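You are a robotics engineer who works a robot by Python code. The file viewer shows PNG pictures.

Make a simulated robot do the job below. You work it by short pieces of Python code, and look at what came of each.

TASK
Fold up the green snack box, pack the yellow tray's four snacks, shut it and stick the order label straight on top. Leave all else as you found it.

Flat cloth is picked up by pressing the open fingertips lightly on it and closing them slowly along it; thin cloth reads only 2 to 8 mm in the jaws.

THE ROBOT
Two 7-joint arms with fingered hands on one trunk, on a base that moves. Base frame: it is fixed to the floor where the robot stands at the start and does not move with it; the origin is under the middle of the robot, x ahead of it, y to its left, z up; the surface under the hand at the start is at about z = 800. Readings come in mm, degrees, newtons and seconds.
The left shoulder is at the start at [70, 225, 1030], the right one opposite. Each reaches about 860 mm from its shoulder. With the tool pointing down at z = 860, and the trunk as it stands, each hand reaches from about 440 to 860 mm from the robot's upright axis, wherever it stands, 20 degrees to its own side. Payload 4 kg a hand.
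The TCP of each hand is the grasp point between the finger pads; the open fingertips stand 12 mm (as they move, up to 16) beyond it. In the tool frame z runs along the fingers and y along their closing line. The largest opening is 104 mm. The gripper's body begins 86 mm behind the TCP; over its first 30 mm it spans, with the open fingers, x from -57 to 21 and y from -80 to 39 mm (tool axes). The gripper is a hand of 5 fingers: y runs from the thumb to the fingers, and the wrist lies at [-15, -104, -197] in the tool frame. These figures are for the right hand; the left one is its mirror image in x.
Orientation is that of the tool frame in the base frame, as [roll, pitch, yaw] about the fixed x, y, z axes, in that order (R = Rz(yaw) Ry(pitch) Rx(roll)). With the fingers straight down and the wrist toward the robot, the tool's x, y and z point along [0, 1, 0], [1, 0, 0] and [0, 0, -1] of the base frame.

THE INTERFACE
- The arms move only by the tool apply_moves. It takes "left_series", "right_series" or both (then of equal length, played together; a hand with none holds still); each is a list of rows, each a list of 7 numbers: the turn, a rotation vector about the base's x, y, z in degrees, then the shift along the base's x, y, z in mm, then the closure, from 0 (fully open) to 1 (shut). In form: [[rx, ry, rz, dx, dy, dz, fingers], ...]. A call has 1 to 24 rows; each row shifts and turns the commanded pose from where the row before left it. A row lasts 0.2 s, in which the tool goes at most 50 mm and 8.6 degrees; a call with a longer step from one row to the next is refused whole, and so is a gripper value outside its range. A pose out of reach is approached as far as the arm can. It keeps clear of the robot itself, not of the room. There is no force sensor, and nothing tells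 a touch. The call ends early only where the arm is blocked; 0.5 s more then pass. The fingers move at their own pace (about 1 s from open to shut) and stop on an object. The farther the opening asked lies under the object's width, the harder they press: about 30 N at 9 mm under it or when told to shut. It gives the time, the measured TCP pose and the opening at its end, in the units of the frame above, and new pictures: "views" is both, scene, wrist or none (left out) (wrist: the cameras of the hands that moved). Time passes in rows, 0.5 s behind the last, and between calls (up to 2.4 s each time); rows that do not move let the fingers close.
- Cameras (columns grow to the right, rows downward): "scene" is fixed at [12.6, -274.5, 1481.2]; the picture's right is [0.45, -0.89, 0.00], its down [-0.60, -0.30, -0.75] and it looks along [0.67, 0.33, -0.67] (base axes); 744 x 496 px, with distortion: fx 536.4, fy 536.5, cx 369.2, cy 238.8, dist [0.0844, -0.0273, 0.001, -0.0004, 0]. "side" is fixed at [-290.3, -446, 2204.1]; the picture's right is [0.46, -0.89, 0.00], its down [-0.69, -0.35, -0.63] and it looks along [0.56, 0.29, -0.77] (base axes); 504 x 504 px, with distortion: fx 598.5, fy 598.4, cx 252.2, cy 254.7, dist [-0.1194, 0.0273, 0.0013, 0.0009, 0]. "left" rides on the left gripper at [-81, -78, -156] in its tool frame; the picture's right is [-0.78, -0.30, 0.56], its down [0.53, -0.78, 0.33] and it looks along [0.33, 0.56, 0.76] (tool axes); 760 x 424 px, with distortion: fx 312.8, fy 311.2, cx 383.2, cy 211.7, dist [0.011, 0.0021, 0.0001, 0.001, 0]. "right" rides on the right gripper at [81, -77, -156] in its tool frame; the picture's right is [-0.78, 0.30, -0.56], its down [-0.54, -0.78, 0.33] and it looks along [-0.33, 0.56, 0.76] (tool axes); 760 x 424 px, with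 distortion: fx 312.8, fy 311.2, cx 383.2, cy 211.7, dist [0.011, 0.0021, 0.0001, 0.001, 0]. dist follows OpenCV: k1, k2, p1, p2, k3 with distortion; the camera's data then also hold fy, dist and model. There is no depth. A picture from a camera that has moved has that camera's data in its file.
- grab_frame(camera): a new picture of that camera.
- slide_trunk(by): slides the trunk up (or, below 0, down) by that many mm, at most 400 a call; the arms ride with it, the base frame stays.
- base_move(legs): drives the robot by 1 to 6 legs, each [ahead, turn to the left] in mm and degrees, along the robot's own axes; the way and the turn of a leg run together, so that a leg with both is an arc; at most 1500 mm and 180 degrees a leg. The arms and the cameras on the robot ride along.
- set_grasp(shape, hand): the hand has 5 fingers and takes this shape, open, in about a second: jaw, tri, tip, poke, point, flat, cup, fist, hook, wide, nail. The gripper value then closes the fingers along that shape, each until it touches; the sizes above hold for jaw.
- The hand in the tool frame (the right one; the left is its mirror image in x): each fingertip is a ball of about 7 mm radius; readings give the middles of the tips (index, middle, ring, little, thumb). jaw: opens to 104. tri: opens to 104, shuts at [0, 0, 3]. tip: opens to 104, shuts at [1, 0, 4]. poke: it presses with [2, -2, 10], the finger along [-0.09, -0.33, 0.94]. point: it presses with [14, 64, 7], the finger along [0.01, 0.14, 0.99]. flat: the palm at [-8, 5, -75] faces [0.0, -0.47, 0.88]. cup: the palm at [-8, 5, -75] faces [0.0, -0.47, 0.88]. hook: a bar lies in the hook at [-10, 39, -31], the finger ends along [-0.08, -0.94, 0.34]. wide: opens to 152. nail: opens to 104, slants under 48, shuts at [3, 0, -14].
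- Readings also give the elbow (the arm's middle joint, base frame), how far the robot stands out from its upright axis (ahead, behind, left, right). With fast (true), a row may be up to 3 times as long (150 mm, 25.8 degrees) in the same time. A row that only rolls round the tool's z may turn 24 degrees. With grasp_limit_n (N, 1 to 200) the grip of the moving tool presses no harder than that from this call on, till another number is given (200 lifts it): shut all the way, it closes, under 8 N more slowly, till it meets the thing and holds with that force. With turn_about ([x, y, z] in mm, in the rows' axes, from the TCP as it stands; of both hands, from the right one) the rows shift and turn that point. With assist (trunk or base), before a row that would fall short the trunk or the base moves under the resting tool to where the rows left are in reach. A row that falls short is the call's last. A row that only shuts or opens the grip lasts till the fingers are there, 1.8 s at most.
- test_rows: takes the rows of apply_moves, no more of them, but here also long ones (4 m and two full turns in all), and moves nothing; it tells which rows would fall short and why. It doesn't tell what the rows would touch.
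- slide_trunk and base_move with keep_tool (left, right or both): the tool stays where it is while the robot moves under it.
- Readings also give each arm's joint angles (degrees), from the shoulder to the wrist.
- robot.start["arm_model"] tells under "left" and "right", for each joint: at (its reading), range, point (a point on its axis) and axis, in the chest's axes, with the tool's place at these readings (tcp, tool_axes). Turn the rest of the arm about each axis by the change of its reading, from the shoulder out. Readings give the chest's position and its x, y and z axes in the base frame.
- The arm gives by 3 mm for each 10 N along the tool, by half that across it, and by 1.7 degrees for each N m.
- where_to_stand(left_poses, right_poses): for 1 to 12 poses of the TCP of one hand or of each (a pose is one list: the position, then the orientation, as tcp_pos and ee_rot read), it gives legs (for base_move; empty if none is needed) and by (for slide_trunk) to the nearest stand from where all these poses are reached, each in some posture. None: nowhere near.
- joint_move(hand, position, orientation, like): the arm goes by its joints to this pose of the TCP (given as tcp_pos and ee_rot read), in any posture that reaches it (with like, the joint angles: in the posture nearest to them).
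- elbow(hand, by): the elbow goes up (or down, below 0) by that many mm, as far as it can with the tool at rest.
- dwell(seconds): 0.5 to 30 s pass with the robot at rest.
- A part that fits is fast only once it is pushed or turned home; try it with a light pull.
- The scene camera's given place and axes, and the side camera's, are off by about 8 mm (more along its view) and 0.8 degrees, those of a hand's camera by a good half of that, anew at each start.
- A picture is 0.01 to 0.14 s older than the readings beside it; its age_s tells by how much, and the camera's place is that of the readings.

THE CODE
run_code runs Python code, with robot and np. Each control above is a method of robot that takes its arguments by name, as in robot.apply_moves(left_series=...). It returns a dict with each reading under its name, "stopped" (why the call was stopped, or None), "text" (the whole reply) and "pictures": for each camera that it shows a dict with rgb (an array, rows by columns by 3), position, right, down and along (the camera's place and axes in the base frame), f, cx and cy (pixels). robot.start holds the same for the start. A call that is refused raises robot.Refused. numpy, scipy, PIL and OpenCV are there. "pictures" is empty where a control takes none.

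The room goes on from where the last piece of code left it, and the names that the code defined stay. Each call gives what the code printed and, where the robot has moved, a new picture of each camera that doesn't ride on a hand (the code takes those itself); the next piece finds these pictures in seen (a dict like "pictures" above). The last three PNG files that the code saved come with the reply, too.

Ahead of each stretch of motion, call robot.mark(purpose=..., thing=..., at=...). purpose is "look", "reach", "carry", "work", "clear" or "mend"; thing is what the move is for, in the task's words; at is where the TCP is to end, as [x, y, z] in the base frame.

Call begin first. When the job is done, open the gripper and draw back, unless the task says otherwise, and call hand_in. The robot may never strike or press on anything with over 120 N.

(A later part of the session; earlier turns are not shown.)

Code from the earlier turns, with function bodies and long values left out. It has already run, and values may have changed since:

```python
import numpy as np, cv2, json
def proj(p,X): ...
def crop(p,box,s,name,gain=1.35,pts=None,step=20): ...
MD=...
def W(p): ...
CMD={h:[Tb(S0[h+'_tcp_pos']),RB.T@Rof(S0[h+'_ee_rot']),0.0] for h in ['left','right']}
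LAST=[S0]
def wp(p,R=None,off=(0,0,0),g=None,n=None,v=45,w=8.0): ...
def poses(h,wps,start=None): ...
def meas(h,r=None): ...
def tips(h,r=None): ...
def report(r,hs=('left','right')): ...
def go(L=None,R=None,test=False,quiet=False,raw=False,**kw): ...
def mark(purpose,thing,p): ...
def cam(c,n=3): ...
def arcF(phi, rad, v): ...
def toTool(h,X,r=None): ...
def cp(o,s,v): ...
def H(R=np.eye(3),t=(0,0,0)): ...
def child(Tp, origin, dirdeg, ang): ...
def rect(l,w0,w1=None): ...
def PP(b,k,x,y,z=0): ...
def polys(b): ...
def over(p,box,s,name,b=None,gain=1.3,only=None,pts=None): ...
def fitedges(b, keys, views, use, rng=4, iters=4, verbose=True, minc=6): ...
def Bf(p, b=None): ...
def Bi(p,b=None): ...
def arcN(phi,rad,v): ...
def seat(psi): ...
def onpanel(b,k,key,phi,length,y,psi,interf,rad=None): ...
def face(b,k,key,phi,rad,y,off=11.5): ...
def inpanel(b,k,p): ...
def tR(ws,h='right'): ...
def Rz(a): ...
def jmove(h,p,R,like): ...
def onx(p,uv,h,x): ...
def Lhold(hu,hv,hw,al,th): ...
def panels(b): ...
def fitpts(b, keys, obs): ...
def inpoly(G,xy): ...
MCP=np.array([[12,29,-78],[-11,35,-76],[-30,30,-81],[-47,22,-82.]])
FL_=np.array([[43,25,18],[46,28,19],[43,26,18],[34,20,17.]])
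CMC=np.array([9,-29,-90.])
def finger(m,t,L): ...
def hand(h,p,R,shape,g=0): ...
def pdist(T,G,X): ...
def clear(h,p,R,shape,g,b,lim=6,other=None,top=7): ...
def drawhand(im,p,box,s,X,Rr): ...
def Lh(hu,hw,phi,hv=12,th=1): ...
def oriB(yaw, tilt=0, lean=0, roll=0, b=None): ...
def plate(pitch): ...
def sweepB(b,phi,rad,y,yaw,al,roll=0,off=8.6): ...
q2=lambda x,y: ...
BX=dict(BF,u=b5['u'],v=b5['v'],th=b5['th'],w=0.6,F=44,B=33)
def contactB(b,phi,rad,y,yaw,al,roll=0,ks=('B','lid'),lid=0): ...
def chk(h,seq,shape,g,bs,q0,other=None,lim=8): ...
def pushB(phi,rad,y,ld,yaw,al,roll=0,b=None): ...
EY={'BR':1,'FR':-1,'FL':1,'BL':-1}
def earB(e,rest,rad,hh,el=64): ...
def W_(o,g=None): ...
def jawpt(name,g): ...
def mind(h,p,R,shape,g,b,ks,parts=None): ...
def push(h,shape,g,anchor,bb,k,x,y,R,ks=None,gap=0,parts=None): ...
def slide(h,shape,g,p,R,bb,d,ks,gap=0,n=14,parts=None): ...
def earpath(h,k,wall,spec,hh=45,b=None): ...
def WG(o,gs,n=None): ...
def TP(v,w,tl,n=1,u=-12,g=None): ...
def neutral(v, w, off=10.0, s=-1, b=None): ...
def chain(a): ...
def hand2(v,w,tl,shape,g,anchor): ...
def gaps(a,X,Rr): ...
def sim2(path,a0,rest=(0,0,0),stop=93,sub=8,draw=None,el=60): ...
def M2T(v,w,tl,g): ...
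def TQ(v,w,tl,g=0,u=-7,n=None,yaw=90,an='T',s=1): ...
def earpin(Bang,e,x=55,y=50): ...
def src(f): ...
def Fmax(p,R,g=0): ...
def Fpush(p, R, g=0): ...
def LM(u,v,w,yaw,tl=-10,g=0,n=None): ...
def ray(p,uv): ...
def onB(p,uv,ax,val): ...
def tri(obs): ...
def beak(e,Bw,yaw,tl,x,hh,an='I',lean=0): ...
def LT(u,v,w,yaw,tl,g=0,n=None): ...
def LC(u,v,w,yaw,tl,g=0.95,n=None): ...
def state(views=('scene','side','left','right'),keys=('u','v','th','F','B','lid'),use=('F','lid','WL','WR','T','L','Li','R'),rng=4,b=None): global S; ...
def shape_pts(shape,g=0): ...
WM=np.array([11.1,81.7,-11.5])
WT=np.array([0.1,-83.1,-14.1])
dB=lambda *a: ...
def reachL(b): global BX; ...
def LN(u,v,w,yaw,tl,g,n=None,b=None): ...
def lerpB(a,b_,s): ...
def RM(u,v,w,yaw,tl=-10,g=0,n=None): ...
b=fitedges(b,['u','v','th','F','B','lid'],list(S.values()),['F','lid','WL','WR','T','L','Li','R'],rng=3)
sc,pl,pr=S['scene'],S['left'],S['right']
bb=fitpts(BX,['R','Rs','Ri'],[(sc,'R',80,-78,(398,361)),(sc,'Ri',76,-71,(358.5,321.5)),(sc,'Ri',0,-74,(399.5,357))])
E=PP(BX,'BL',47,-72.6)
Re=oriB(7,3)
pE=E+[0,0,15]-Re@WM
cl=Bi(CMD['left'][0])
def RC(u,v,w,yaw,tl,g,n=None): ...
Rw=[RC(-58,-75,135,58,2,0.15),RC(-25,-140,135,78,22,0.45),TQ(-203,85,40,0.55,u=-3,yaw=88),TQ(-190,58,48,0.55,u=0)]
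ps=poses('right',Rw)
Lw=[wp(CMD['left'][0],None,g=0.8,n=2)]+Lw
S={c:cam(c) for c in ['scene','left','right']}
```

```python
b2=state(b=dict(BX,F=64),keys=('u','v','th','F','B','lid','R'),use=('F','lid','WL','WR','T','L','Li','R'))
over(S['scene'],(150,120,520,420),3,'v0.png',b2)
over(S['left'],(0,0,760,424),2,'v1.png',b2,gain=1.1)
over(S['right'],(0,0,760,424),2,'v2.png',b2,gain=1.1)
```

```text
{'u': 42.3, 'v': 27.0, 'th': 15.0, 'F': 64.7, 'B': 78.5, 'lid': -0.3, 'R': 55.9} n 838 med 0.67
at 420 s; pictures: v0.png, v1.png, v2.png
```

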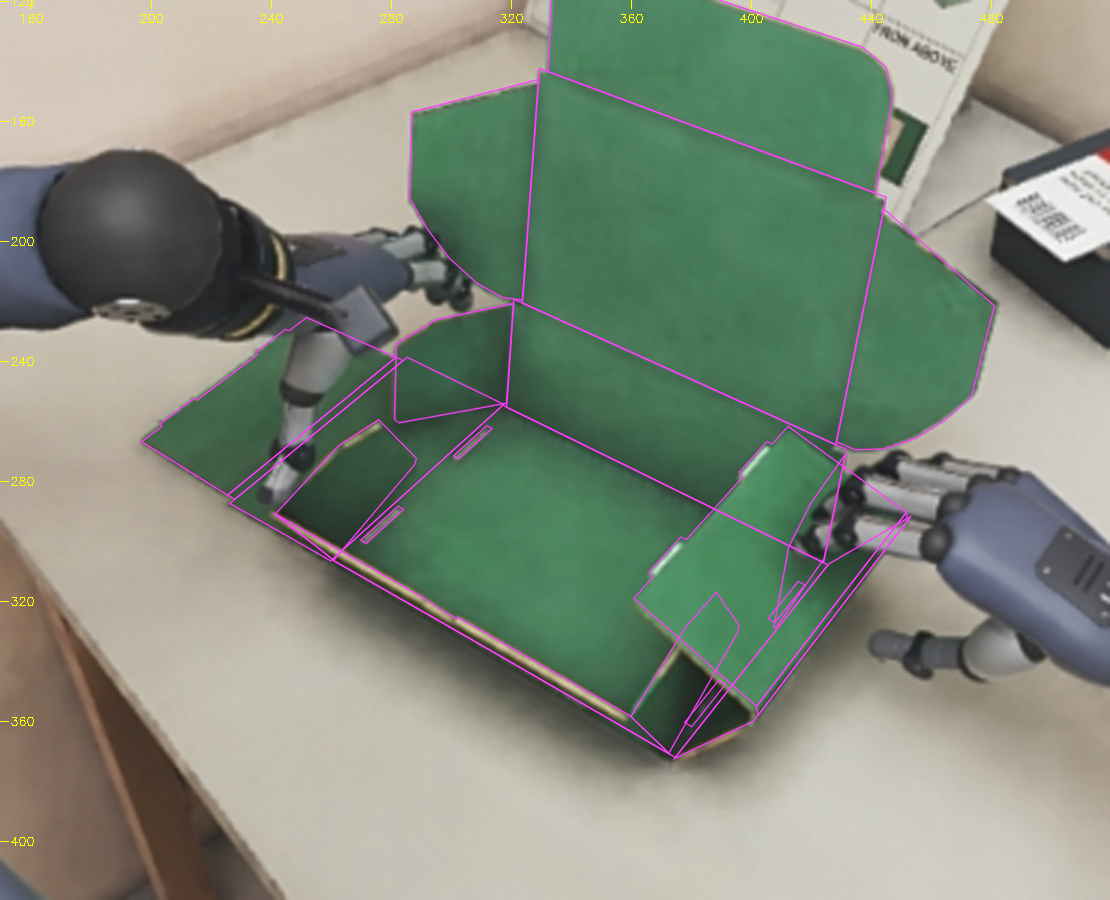

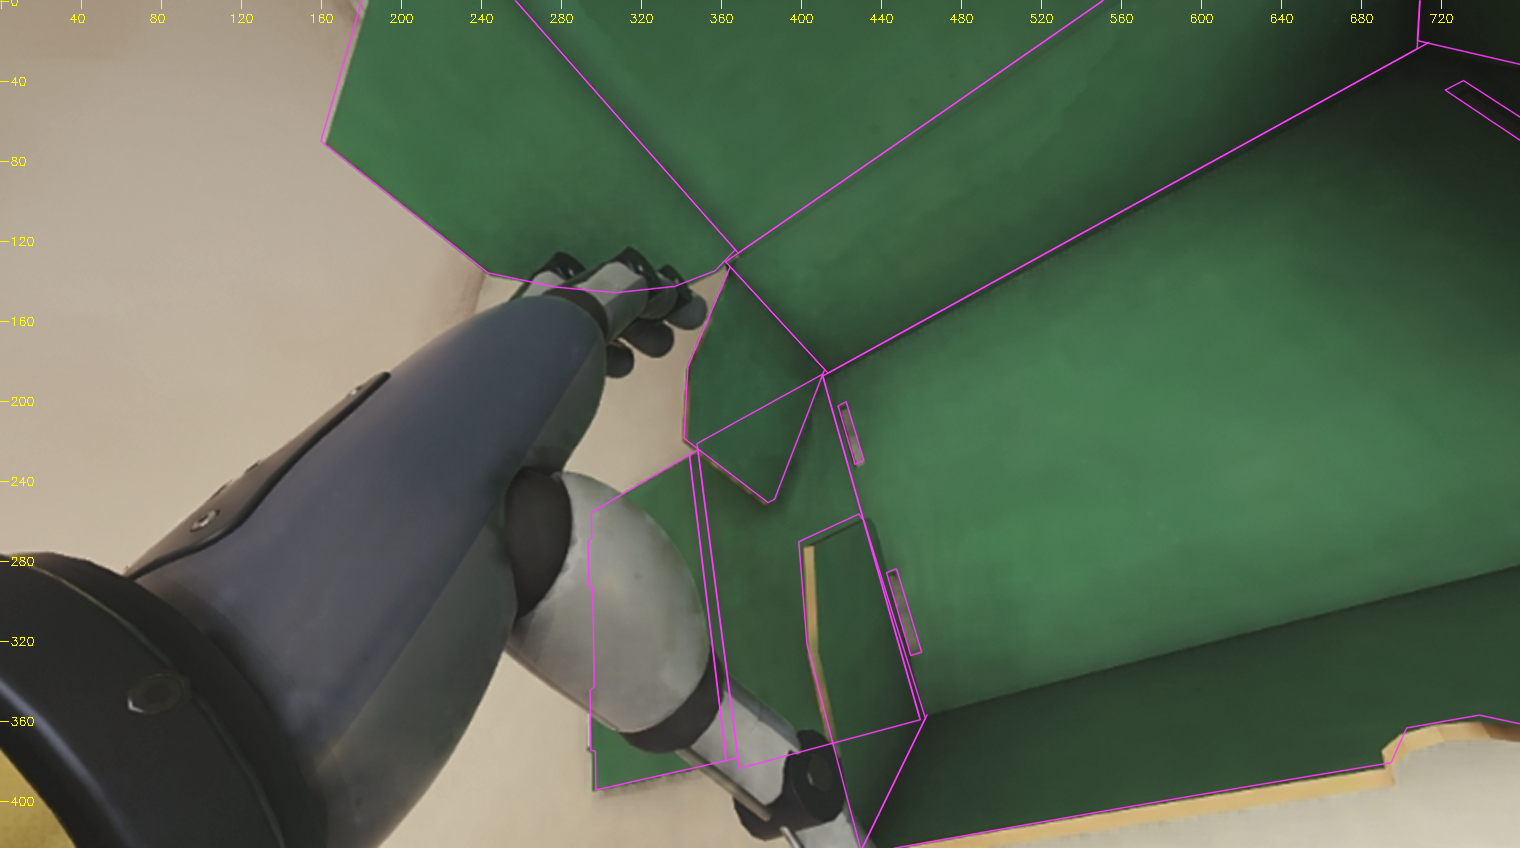

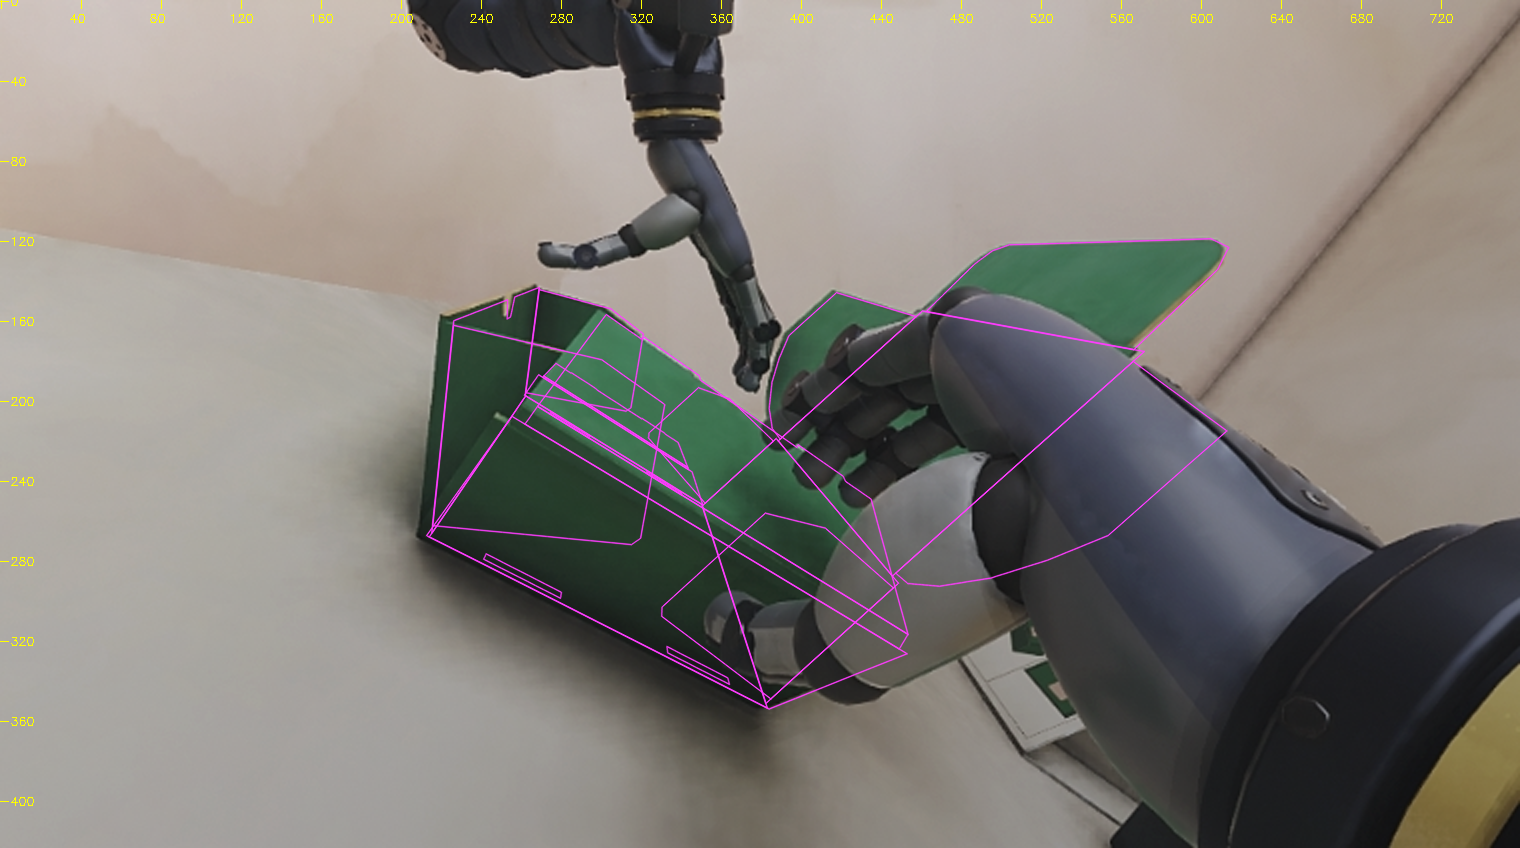

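```python
BX=dict(b2,u=42.6,v=26.6,th=15.0,F=64.7,B=78.3,lid=0.3,R=56.5)
def LW(u,v,w,yaw,tl,g=0,n=None): return wp(Bf((u,v,w)),oriB(yaw,tl),off=WM,g=g,n=n,v=48,w=8.4)
print('cmd finger',Bi(CMD['left'][0]+CMD['left'][1]@WM).round(1),'meas',Bi(tips('left')[1]).round(1),Bi(tips('left')[4]).round(1))
T_=panels(BX)[0]
for x in (40,45,48.5): 
    for Bv in (78.3,84,90):
        T_=panels(dict(BX,B=Bv))[0]; print(x,Bv,Bi((T_['BL']@[x,EY['BL']*(75.5-3*x/48.5),0,1])[:3]).round(1))
path=[LW(52,137.8,87,7,3,n=2),LW(46,138,83.5,7.5,3,n=1),LW(39,138.3,80,8,3.5,n=1),LW(38,138.3,78.5,9,11,n=2)]
ps=poses('left',path)
for (p,R,g),Bv in zip(ps,[78.3,78.3,83,88,89,89]):
    print(Bi(p).round(1),'thumb',Bi(p+R@WT).round(1),clear('left',p,R,'wide',g,dict(BX,B=Bv),lim=8))
```

```text
cmd finger [ 52.1 137.   96.5] meas [ 51.  137.  100.6] [-113.9  106.5   94.5]
40 78.3 [ 57.7 134.1  80.5]
40 84 [ 50.  134.1  78.2]
40 90 [ 42.1 134.1  75. ]
45 78.3 [ 53.3 136.6  81.1]
45 84 [ 45.6 136.6  78.4]
45 90 [ 37.8 136.6  74.7]
48.5 78.3 [ 50.3 138.3  81.5]
48.5 84 [ 42.5 138.3  78.5]
48.5 90 [ 34.7 138.3  74.5]
[-26.9 116.5  76. ] thumb [-110.1  106.3   85.7] middletip/BL:2 thumbtip/F:5 thumbtip/FL:8 middle/WL:8 middletip/WL:8
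[-27.  116.9  71.2] thumb [-110.1  106.8   81. ] middletip/BL:-2 thumbtip/F:1 thumbtip/FL:4 indextip/BL:7
[-32.8 116.4  67.7] thumb [-115.9  105.6   77.5] middletip/BL:-4 thumbtip/F:0 thumbtip/FL:5 indextip/BL:6 middle/WL:7 middletip/WL:7
[-39.5 116.1  63.5] thumb [-122.5  104.5   72.5] middletip/BL:-4 thumbtip/F:3 indextip/BL:5 middle/WL:5 middletip/WL:6 thumbtip/FL:8
[-38.6 115.6  57.5] thumb [-121.9  103.2   61. ] middletip/BL:-4 thumbtip/F:-1 thumb/F:2 thumbtip/FL:5 indextip/BL:5 middle/WL:6 middletip/WL:6
[-37.3 115.1  51.6] thumb [-120.5  102.1   49.6] thumb/F:-6 thumbtip/F:-5 middletip/BL:-5 thumb/FL:2 thumbtip/FL:3 indextip/BL:5 middle/WL:7
at 420 s; pictures: none, as the robot has not moved
```

```python
r=LAST[0]; report(r); print(np.array(r['left_fingertips']))
```

```text
t420.5 left tcp [-16.3 131.   83.2] err [-2.9 -0.7  2.5] rot [-0.1 -0.1 -0.3] w 151.6 q [54, 46, -63, 123, 33, -85, 65] elb [-353.  306.  218.] chest 1150.8
    tips [[61.1, 156.2, 100.9], [56.4, 172.2, 100.6], [-94.9, 100.0, 94.5]] tool [[-5.4, 82.1, -13.3], [11.2, 83.6, -12.9], [0.3, -83.8, -15.9]]
t420.5 right tcp [  88.4 -138.2   83.3] err [0.9 0.8 0.4] rot [ 0.4  0.  -0.1] w 49.2 q [32, 50, -44, 89, 144, -56, -92] elb [ -58. -565.  170.] chest 1150.8
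    tips [[76.4, -114.6, 106.9], [93.6, -113.0, 102.6], [93.0, -154.9, 59.7]] tool [[5.4, 34.9, 3.7], [-11.6, 29.7, 4.4], [-0.1, -29.1, 2.7]]
[[ -5.4  82.1 -13.3]
 [ 11.2  83.6 -12.9]
 [ 27.7  82.8 -17.4]
 [ 45.8  77.8 -39.5]
 [  0.3 -83.8 -15.9]]
at 420 s; pictures: none, as the robot has not moved
```

```python
print(MD['left'].keys()); print(MD['left']['range'] if 'range' in MD['left'] else MD['left'])
print(r['text'][:1500])
go(L=path,test=True)
crop(S['right'],(340,120,460,240),8,'v0.png',gain=1.3)
crop(S['left'],(220,90,400,230),6,'v1.png',gain=1.3)
```

```text
dict_keys(['at', 'rg', 'pt', 'ax', 'tcp', 'R'])
{'at': array([  89.55,   37.28,  -45.12,  106.54,   65.3 , -115.17,   51.99]), 'rg': array([[ -66.,  170.],
       [ -23.,  147.],
       [-147.,  147.],
       [   2.,  144.],
       [-164.,  164.],
       [-115.,  115.],
       [-172.,  172.]]), 'pt': array([[ 69.8, 155. ,   0.1],
       [ 69.8, 225. ,   0.1],
       [148.6, 285. ,  -0.5],
       [341.1, 413.6,  12.1],
       [377.7, 351.3,  82.9],
       [417.8, 201. , 225.2],
       [450.8, 201. , 181.3]]), 'ax': array([[ 0.        , -1.        ,  0.        ],
       [ 0.00769977,  0.        ,  0.99997036],
       [-0.79568034, -0.60568503,  0.00619985],
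       [ 0.42191243, -0.56151654, -0.71182096],
       [-0.19010101,  0.71290377, -0.67500357],
       [-0.62910497, -0.61630487, -0.47370374],
       [-0.60131119, -0.00030001,  0.79901487]]), 'tcp': array([522.1, 186.1,  27.9]), 'R': array([[-0.0007,  1.    , -0.0007],
       [ 1.    ,  0.0007, -0.0001],
       [-0.0001, -0.0007, -1.    ]])}
t: 420.5
left_tcp_pos: [512.1, 154.4, 884.2]
left_ee_rot: [176.9, 0.1, 88.4]
left_grip_width: 151.6
left_shape: wide
left_fingertips: [[-5.4, 82.1, -13.3], [11.2, 83.6, -12.9], [27.7, 82.8, -17.4], [45.8, 77.8, -39.5], [0.3, -83.8, -15.9]]
left_joint angles: [54.3, 46.0, -63.4, 123.0, 32.6, -85.4, 65.1]
left_elbow: [272.7, 448.6, 1019.0]
right_tcp_pos: [501.4, -134.3, 884.3]
right_ee_rot: [131.6, 0.1, 171.6]
right_grip_width: 49.2
right_shape: jaw
right_fingertips: [[5.4, 34.9, 3.7], [-11.6, 29.7, 4.4], [-28.2, 31.4, -0.6], [-42.5, 32.9, -11.6], [-0.1, -29.1, 2.7]]
right_joint angles: [31.9, 50.3, -43.8, 89.4, 144.5, -55.8, -92.2]
right_elbow: [197.7, -467.6, 971.0]
left joints allow a turn about the tool's z of: [230.0, -100.0]
right joints allow a turn about the tool's z of: [60.0, -120.0]
trunk travel left (down, up): [-645.0, 295.0]
robot x, y, heading: [-1.1, 2.5, -0.2]
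stands out: [608.0, 270.0, 524.0, 549.0]
chest position: [0.5, -0.3, 1150.8]
chest axes: [[1.0, -0.0001, 0.0001], [0.0001, 1.0, 0.0], [-0.0001, 0.0, 1.0]]
6 rows; every row is in reach
left fingertips at the last pose, as now bent (base frame): [[581.0, 149.0, 884.0], [582.0, 166.0, 883.0], [581.0, 182.0, 887.0], [572.0, 201.0, 908.0], [418.0, 153.0, 854.0]]
at 420 s; pictures: scene, side, v0.png, v1.png
```

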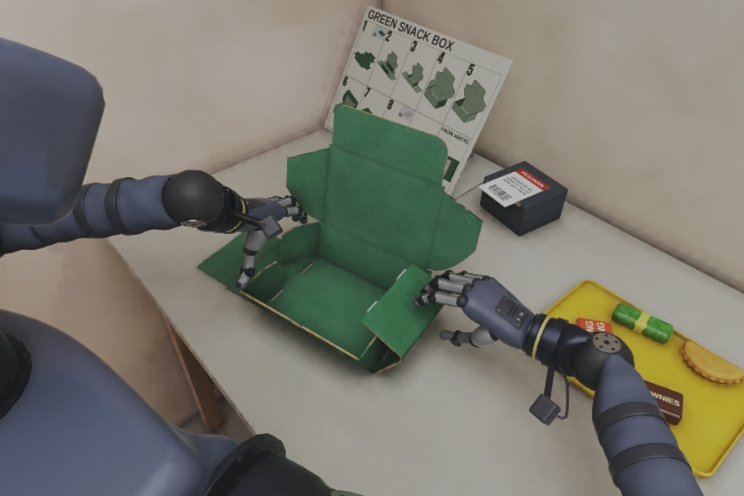

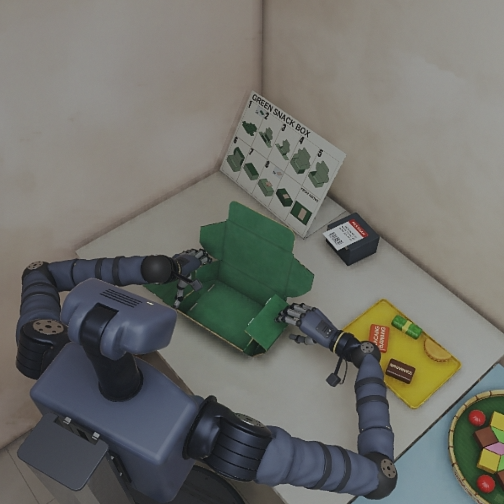

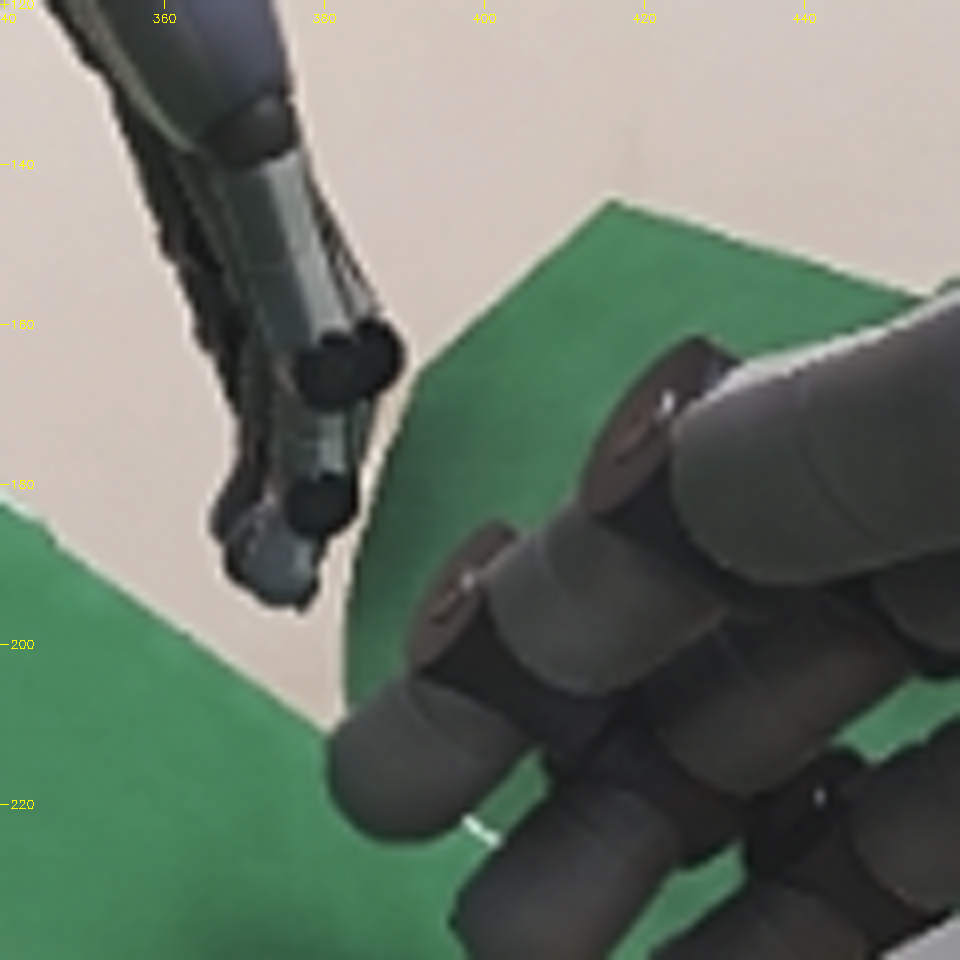

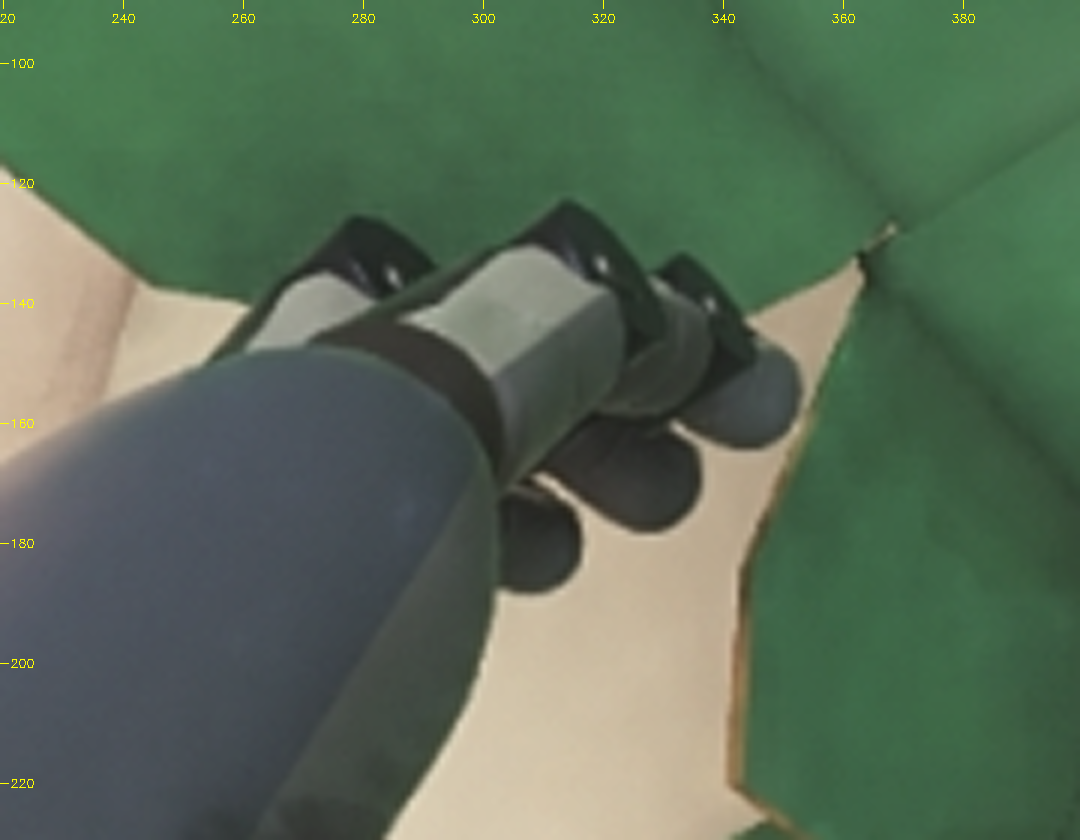

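```python
path=[LW(53,137.5,82.5,7,2,n=2),LW(47,137.5,79.5,7.5,2,n=1),LW(40,137.8,76,8,2.5,n=1),LW(39.5,138,75,9,9.5,n=2)]
robot.mark(purpose='work',thing='green snack box: hold front and back walls upright',at=[float(x) for x in W(poses('left',path)[-1][0]).round(0)])
r=go(L=path,grasp_limit_n=10)
print('tips box',Bi(tips('left')[1]).round(1),Bi(tips('left')[4]).round(1),'cmd',Bi(CMD['left'][0]).round(1))
b2=state(b=dict(BX,B=87,F=68),keys=('u','v','th','F','B','lid','R'),use=('F','lid','WL','WR','T','L','Li','R'))
over(S['scene'],(150,120,520,420),3,'v0.png',b2)
over(S['left'],(0,0,760,424),2,'v1.png',b2,gain=1.1)
over(S['right'],(0,0,760,424),2,'v2.png',b2,gain=1.1)
```

```text
t422.2 left tcp [-24.1 126.3  51.3] err [-1.7 -1.7  1.1] rot [-0.   0.3 -0.2] w 151.5 q [48, 47, -67, 126, 18, -83, 71] elb [-371.  301.  194.] chest 1150.7
    tips [[50.3, 153.1, 77.5], [43.1, 168.0, 77.0], [-101.9, 91.8, 52.5]] tool [[-5.4, 82.1, -13.3], [11.1, 81.4, -12.8], [-0.2, -83.8, -14.8]]
tips box [ 37.1 136.4  77. ] [-122.7  100.3   52.5] cmd [-36.5 114.7  50.2]
{'u': 39.7, 'v': 32.7, 'th': 13.2, 'F': 63.5, 'B': 92.1, 'lid': -11.8, 'R': 51.6} n 329 med 1.15
at 422 s; pictures: scene, side, v0.png, v1.png, v2.png
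```

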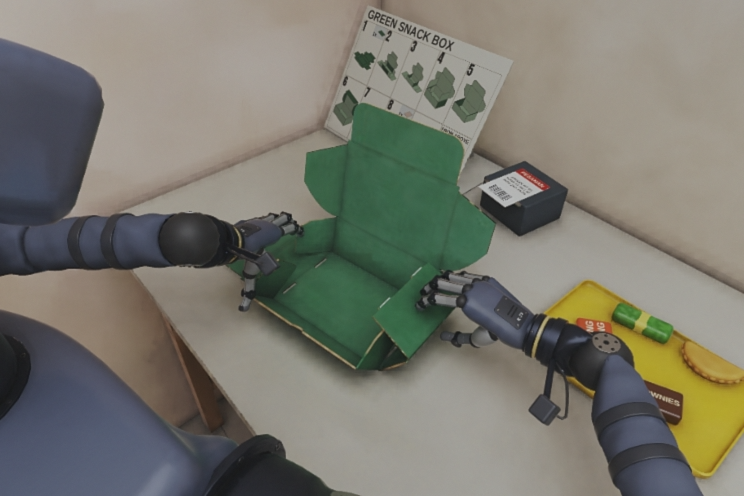

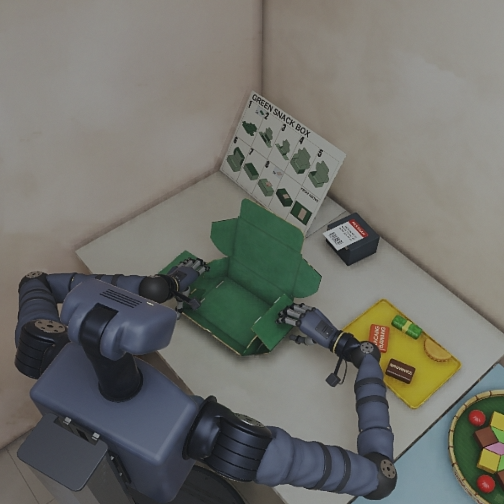

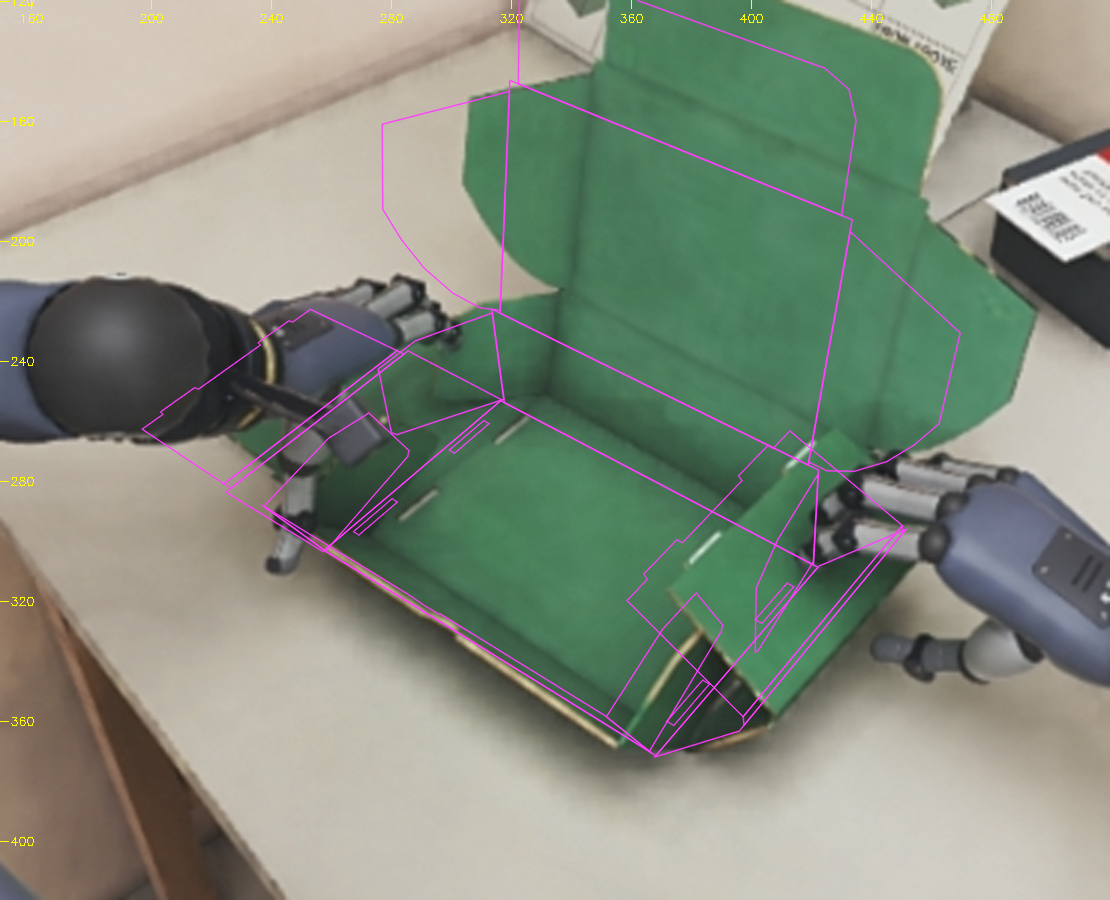

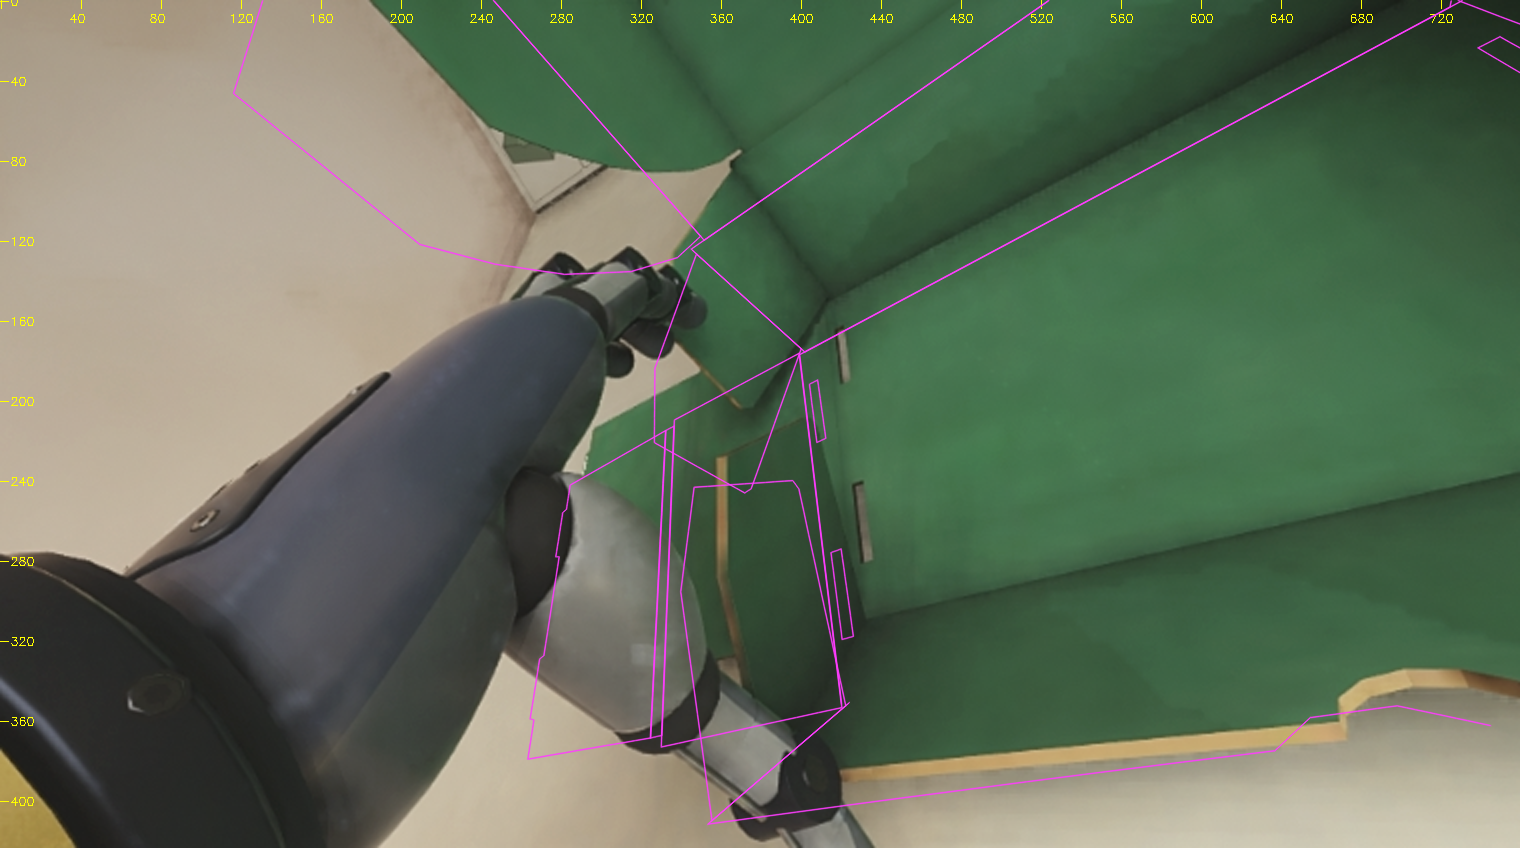

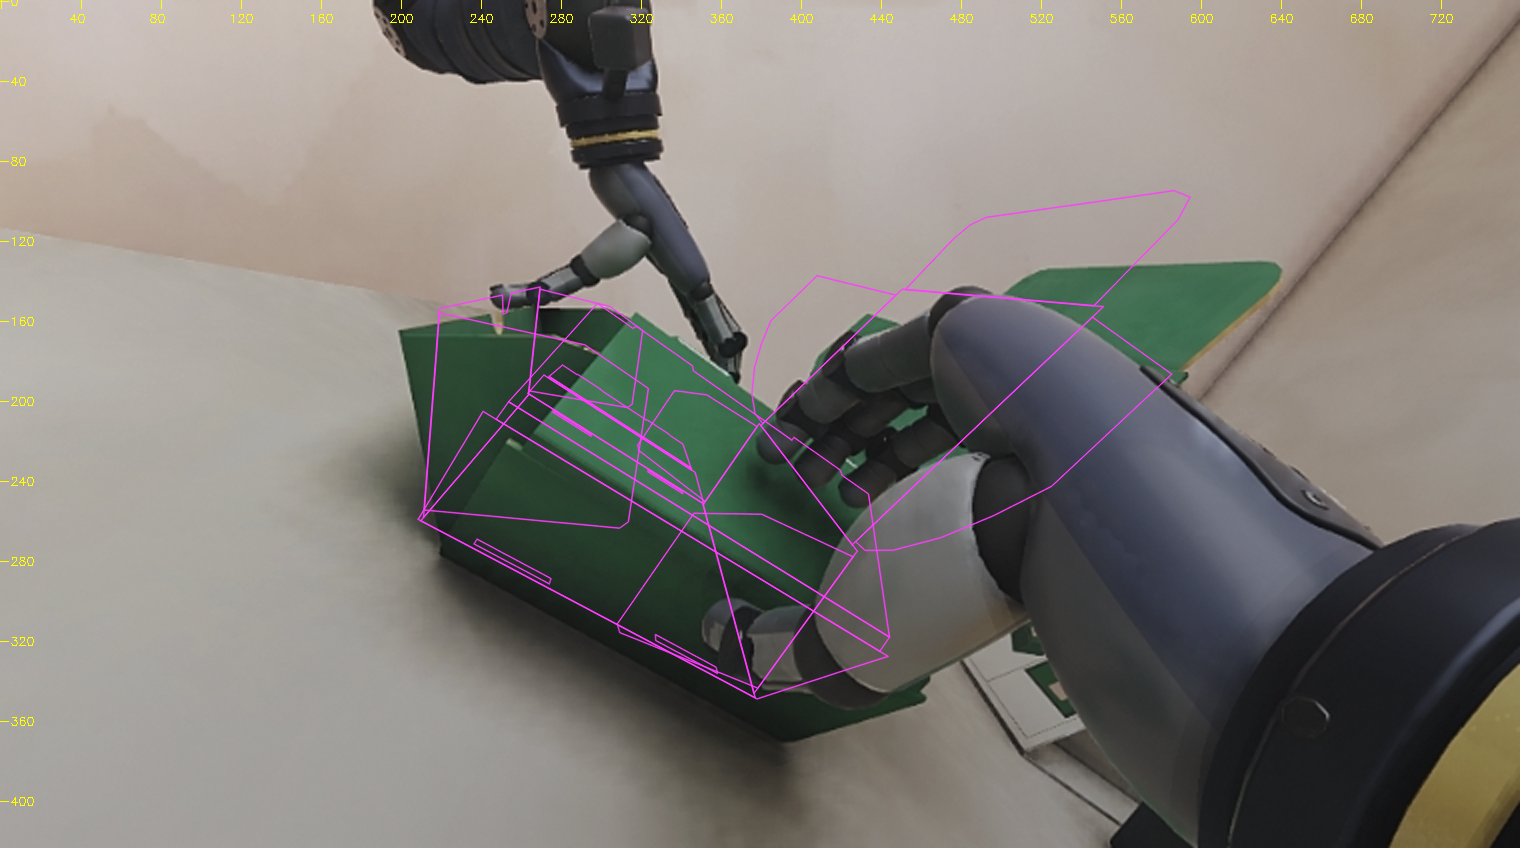

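```python
sc,lf,rt=S['scene'],S['left'],S['right']
b3=dict(BX,u=65,v=20,th=12,F=50,B=77)
obs=[(lf,'base',77,114.5,(414,149)),(lf,'base',-77,114.5,(433,309)),(lf,'B',78.5,114.5,(365,80)),
     (sc,'base',77,114.5,(150+548/3,120+394/3)),(sc,'F',77,114.5,(150+617/3,120+745/3)),(rt,'F',77,114.5,(200,165.5)),(rt,'base',-77,-117.5,(220,277)),(rt,'base',77,-117.5,(394,370.5))]
b3=fitpts(b3,['u','v','th','F','B'],obs)
b3=fitedges(b3,['u','v','th','F','B','lid','R','BL','WL'],list(S.values()),['F','lid','WL','WR','T','L','Li','R','BL'],rng=4)
over(S['scene'],(150,120,520,420),3,'v0.png',b3)
over(S['left'],(0,0,760,424),2,'v1.png',b3,gain=1.1)
over(S['right'],(0,0,760,424),2,'v2.png',b3,gain=1.1)
```

```text
{'u': 61.2, 'v': 22.4, 'th': 10.6, 'F': 48.0, 'B': 78.0} 2.7
{'u': 60.3, 'v': 21.6, 'th': 10.6, 'F': 50.7, 'B': 77.0, 'lid': 0.8, 'R': 52.8, 'BL': 59.4, 'WL': 41.1} n 738 med 0.46
at 422 s; pictures: v0.png, v1.png, v2.png
```

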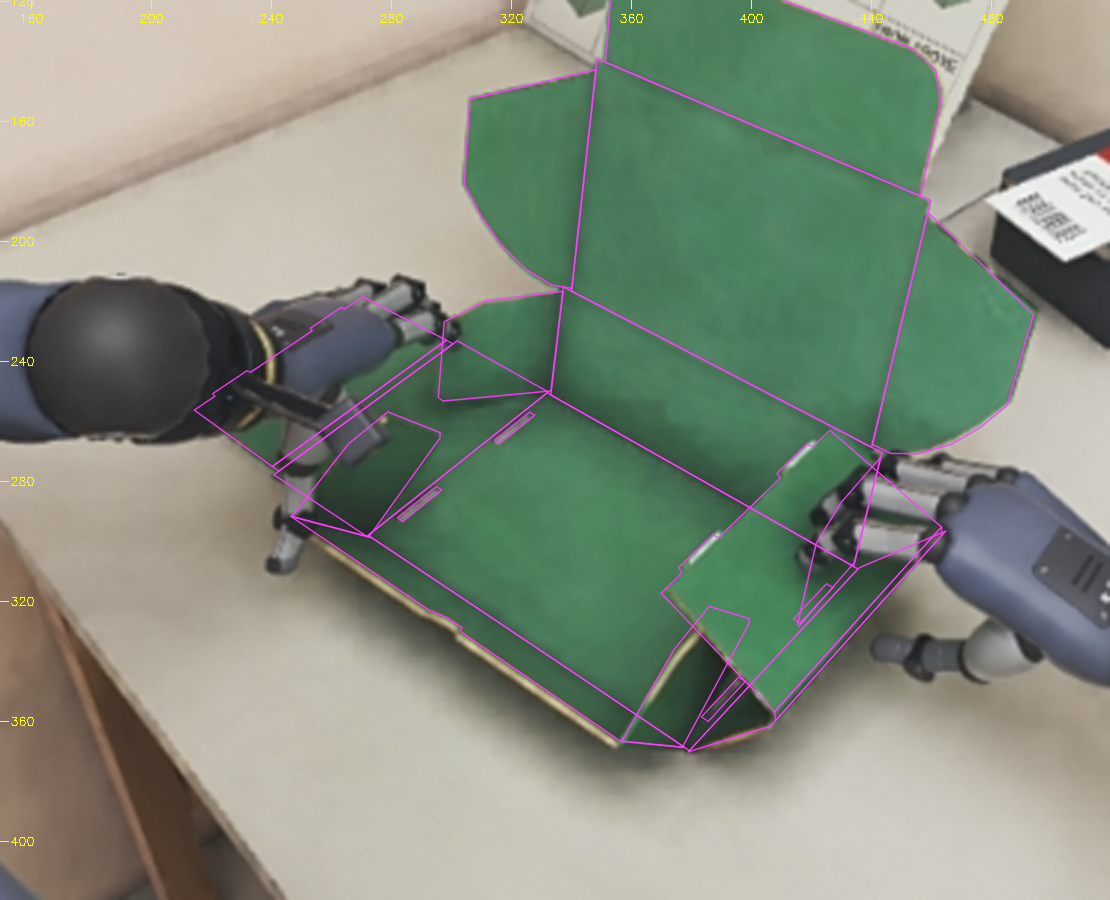

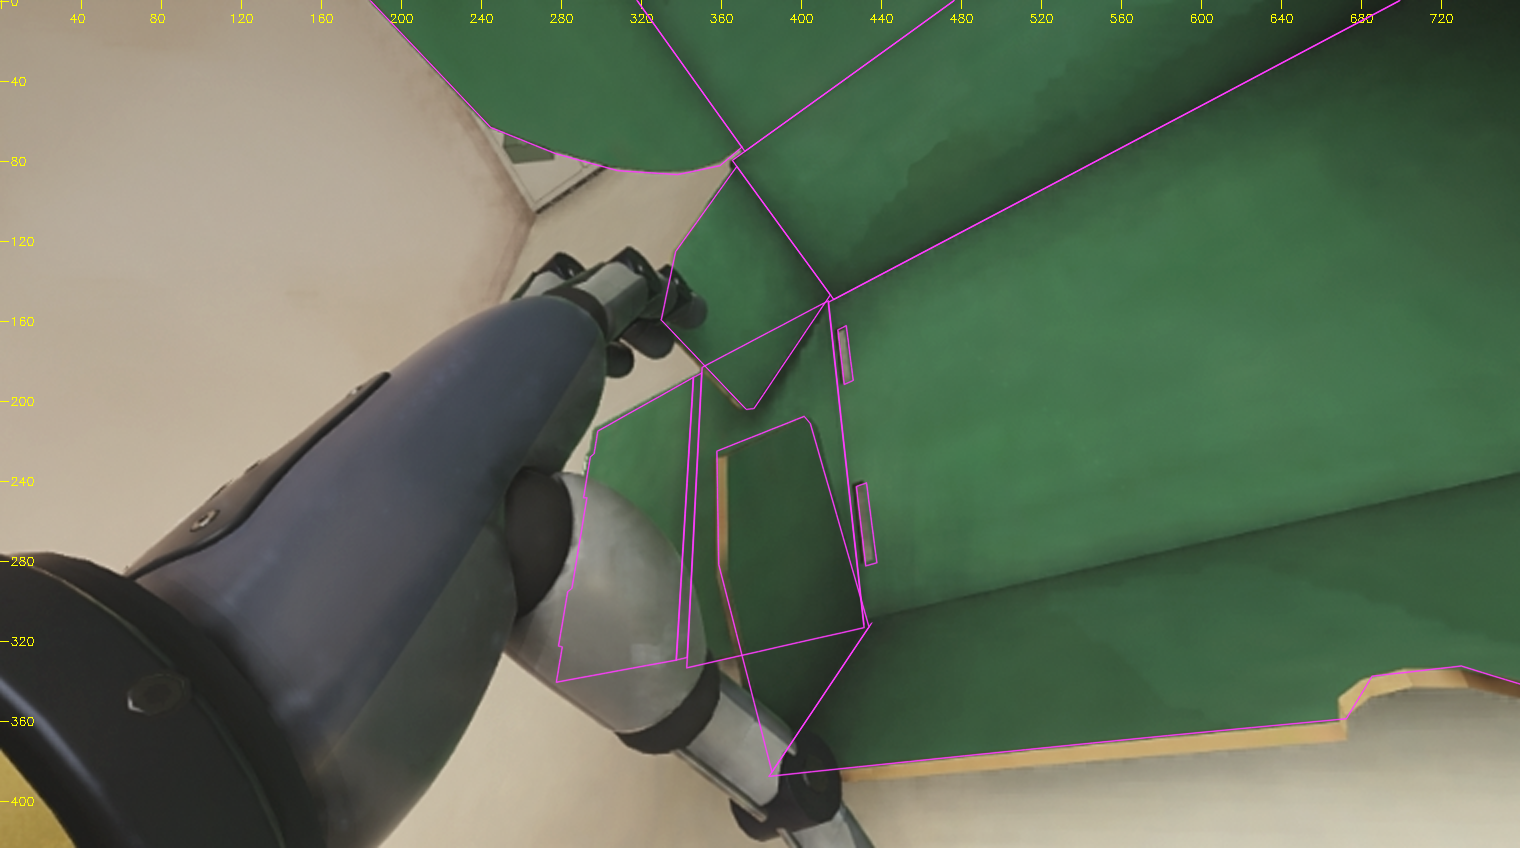

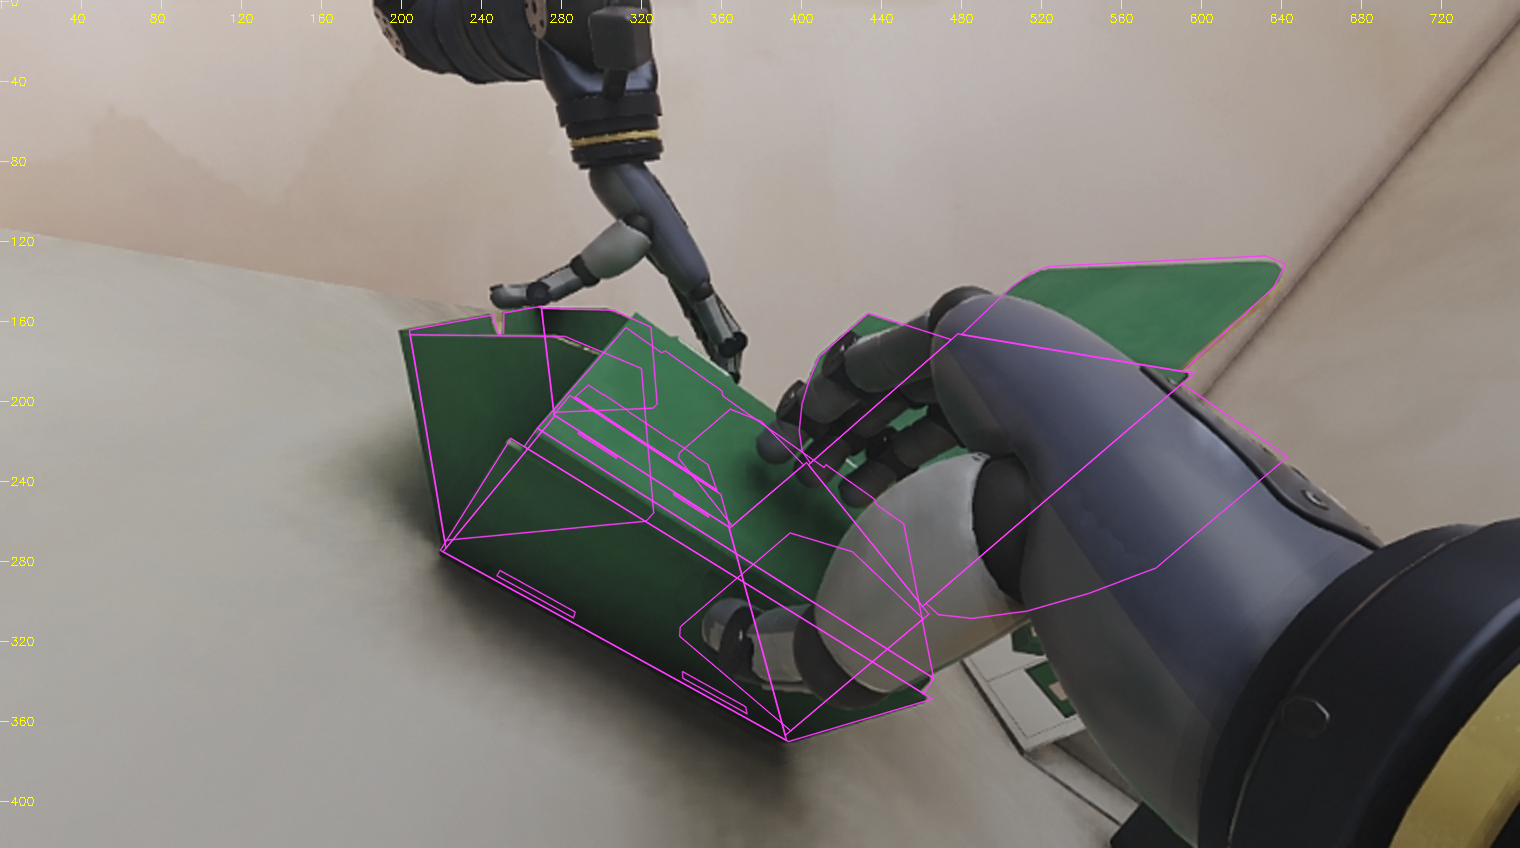

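```python
BX=dict(b3)
p,R=meas('left')
def onplane(c,px,p0,n):
    o,d=ray(c,px); return o+d*((p0-o)@n)/(d@n)
print(CMC,MCP,FL_)
N,X,Rr=hand('left',p,R,'wide',0)
im=crop(S['right'],(235,100,385,200),9,'v0.png',pts=proj(S['right'],W(X[np.char.startswith(N,'th')])),step=10)
im=crop(S['scene'],(215,200,315,320),8,'v1.png',pts=proj(S['scene'],W(X[np.char.startswith(N,'th')])),step=10)
```

```text
[  9. -29. -90.] [[ 12.  29. -78.]
 [-11.  35. -76.]
 [-30.  30. -81.]
 [-47.  22. -82.]] [[43. 25. 18.]
 [46. 28. 19.]
 [43. 26. 18.]
 [34. 20. 17.]]
at 422 s; pictures: v0.png, v1.png
```

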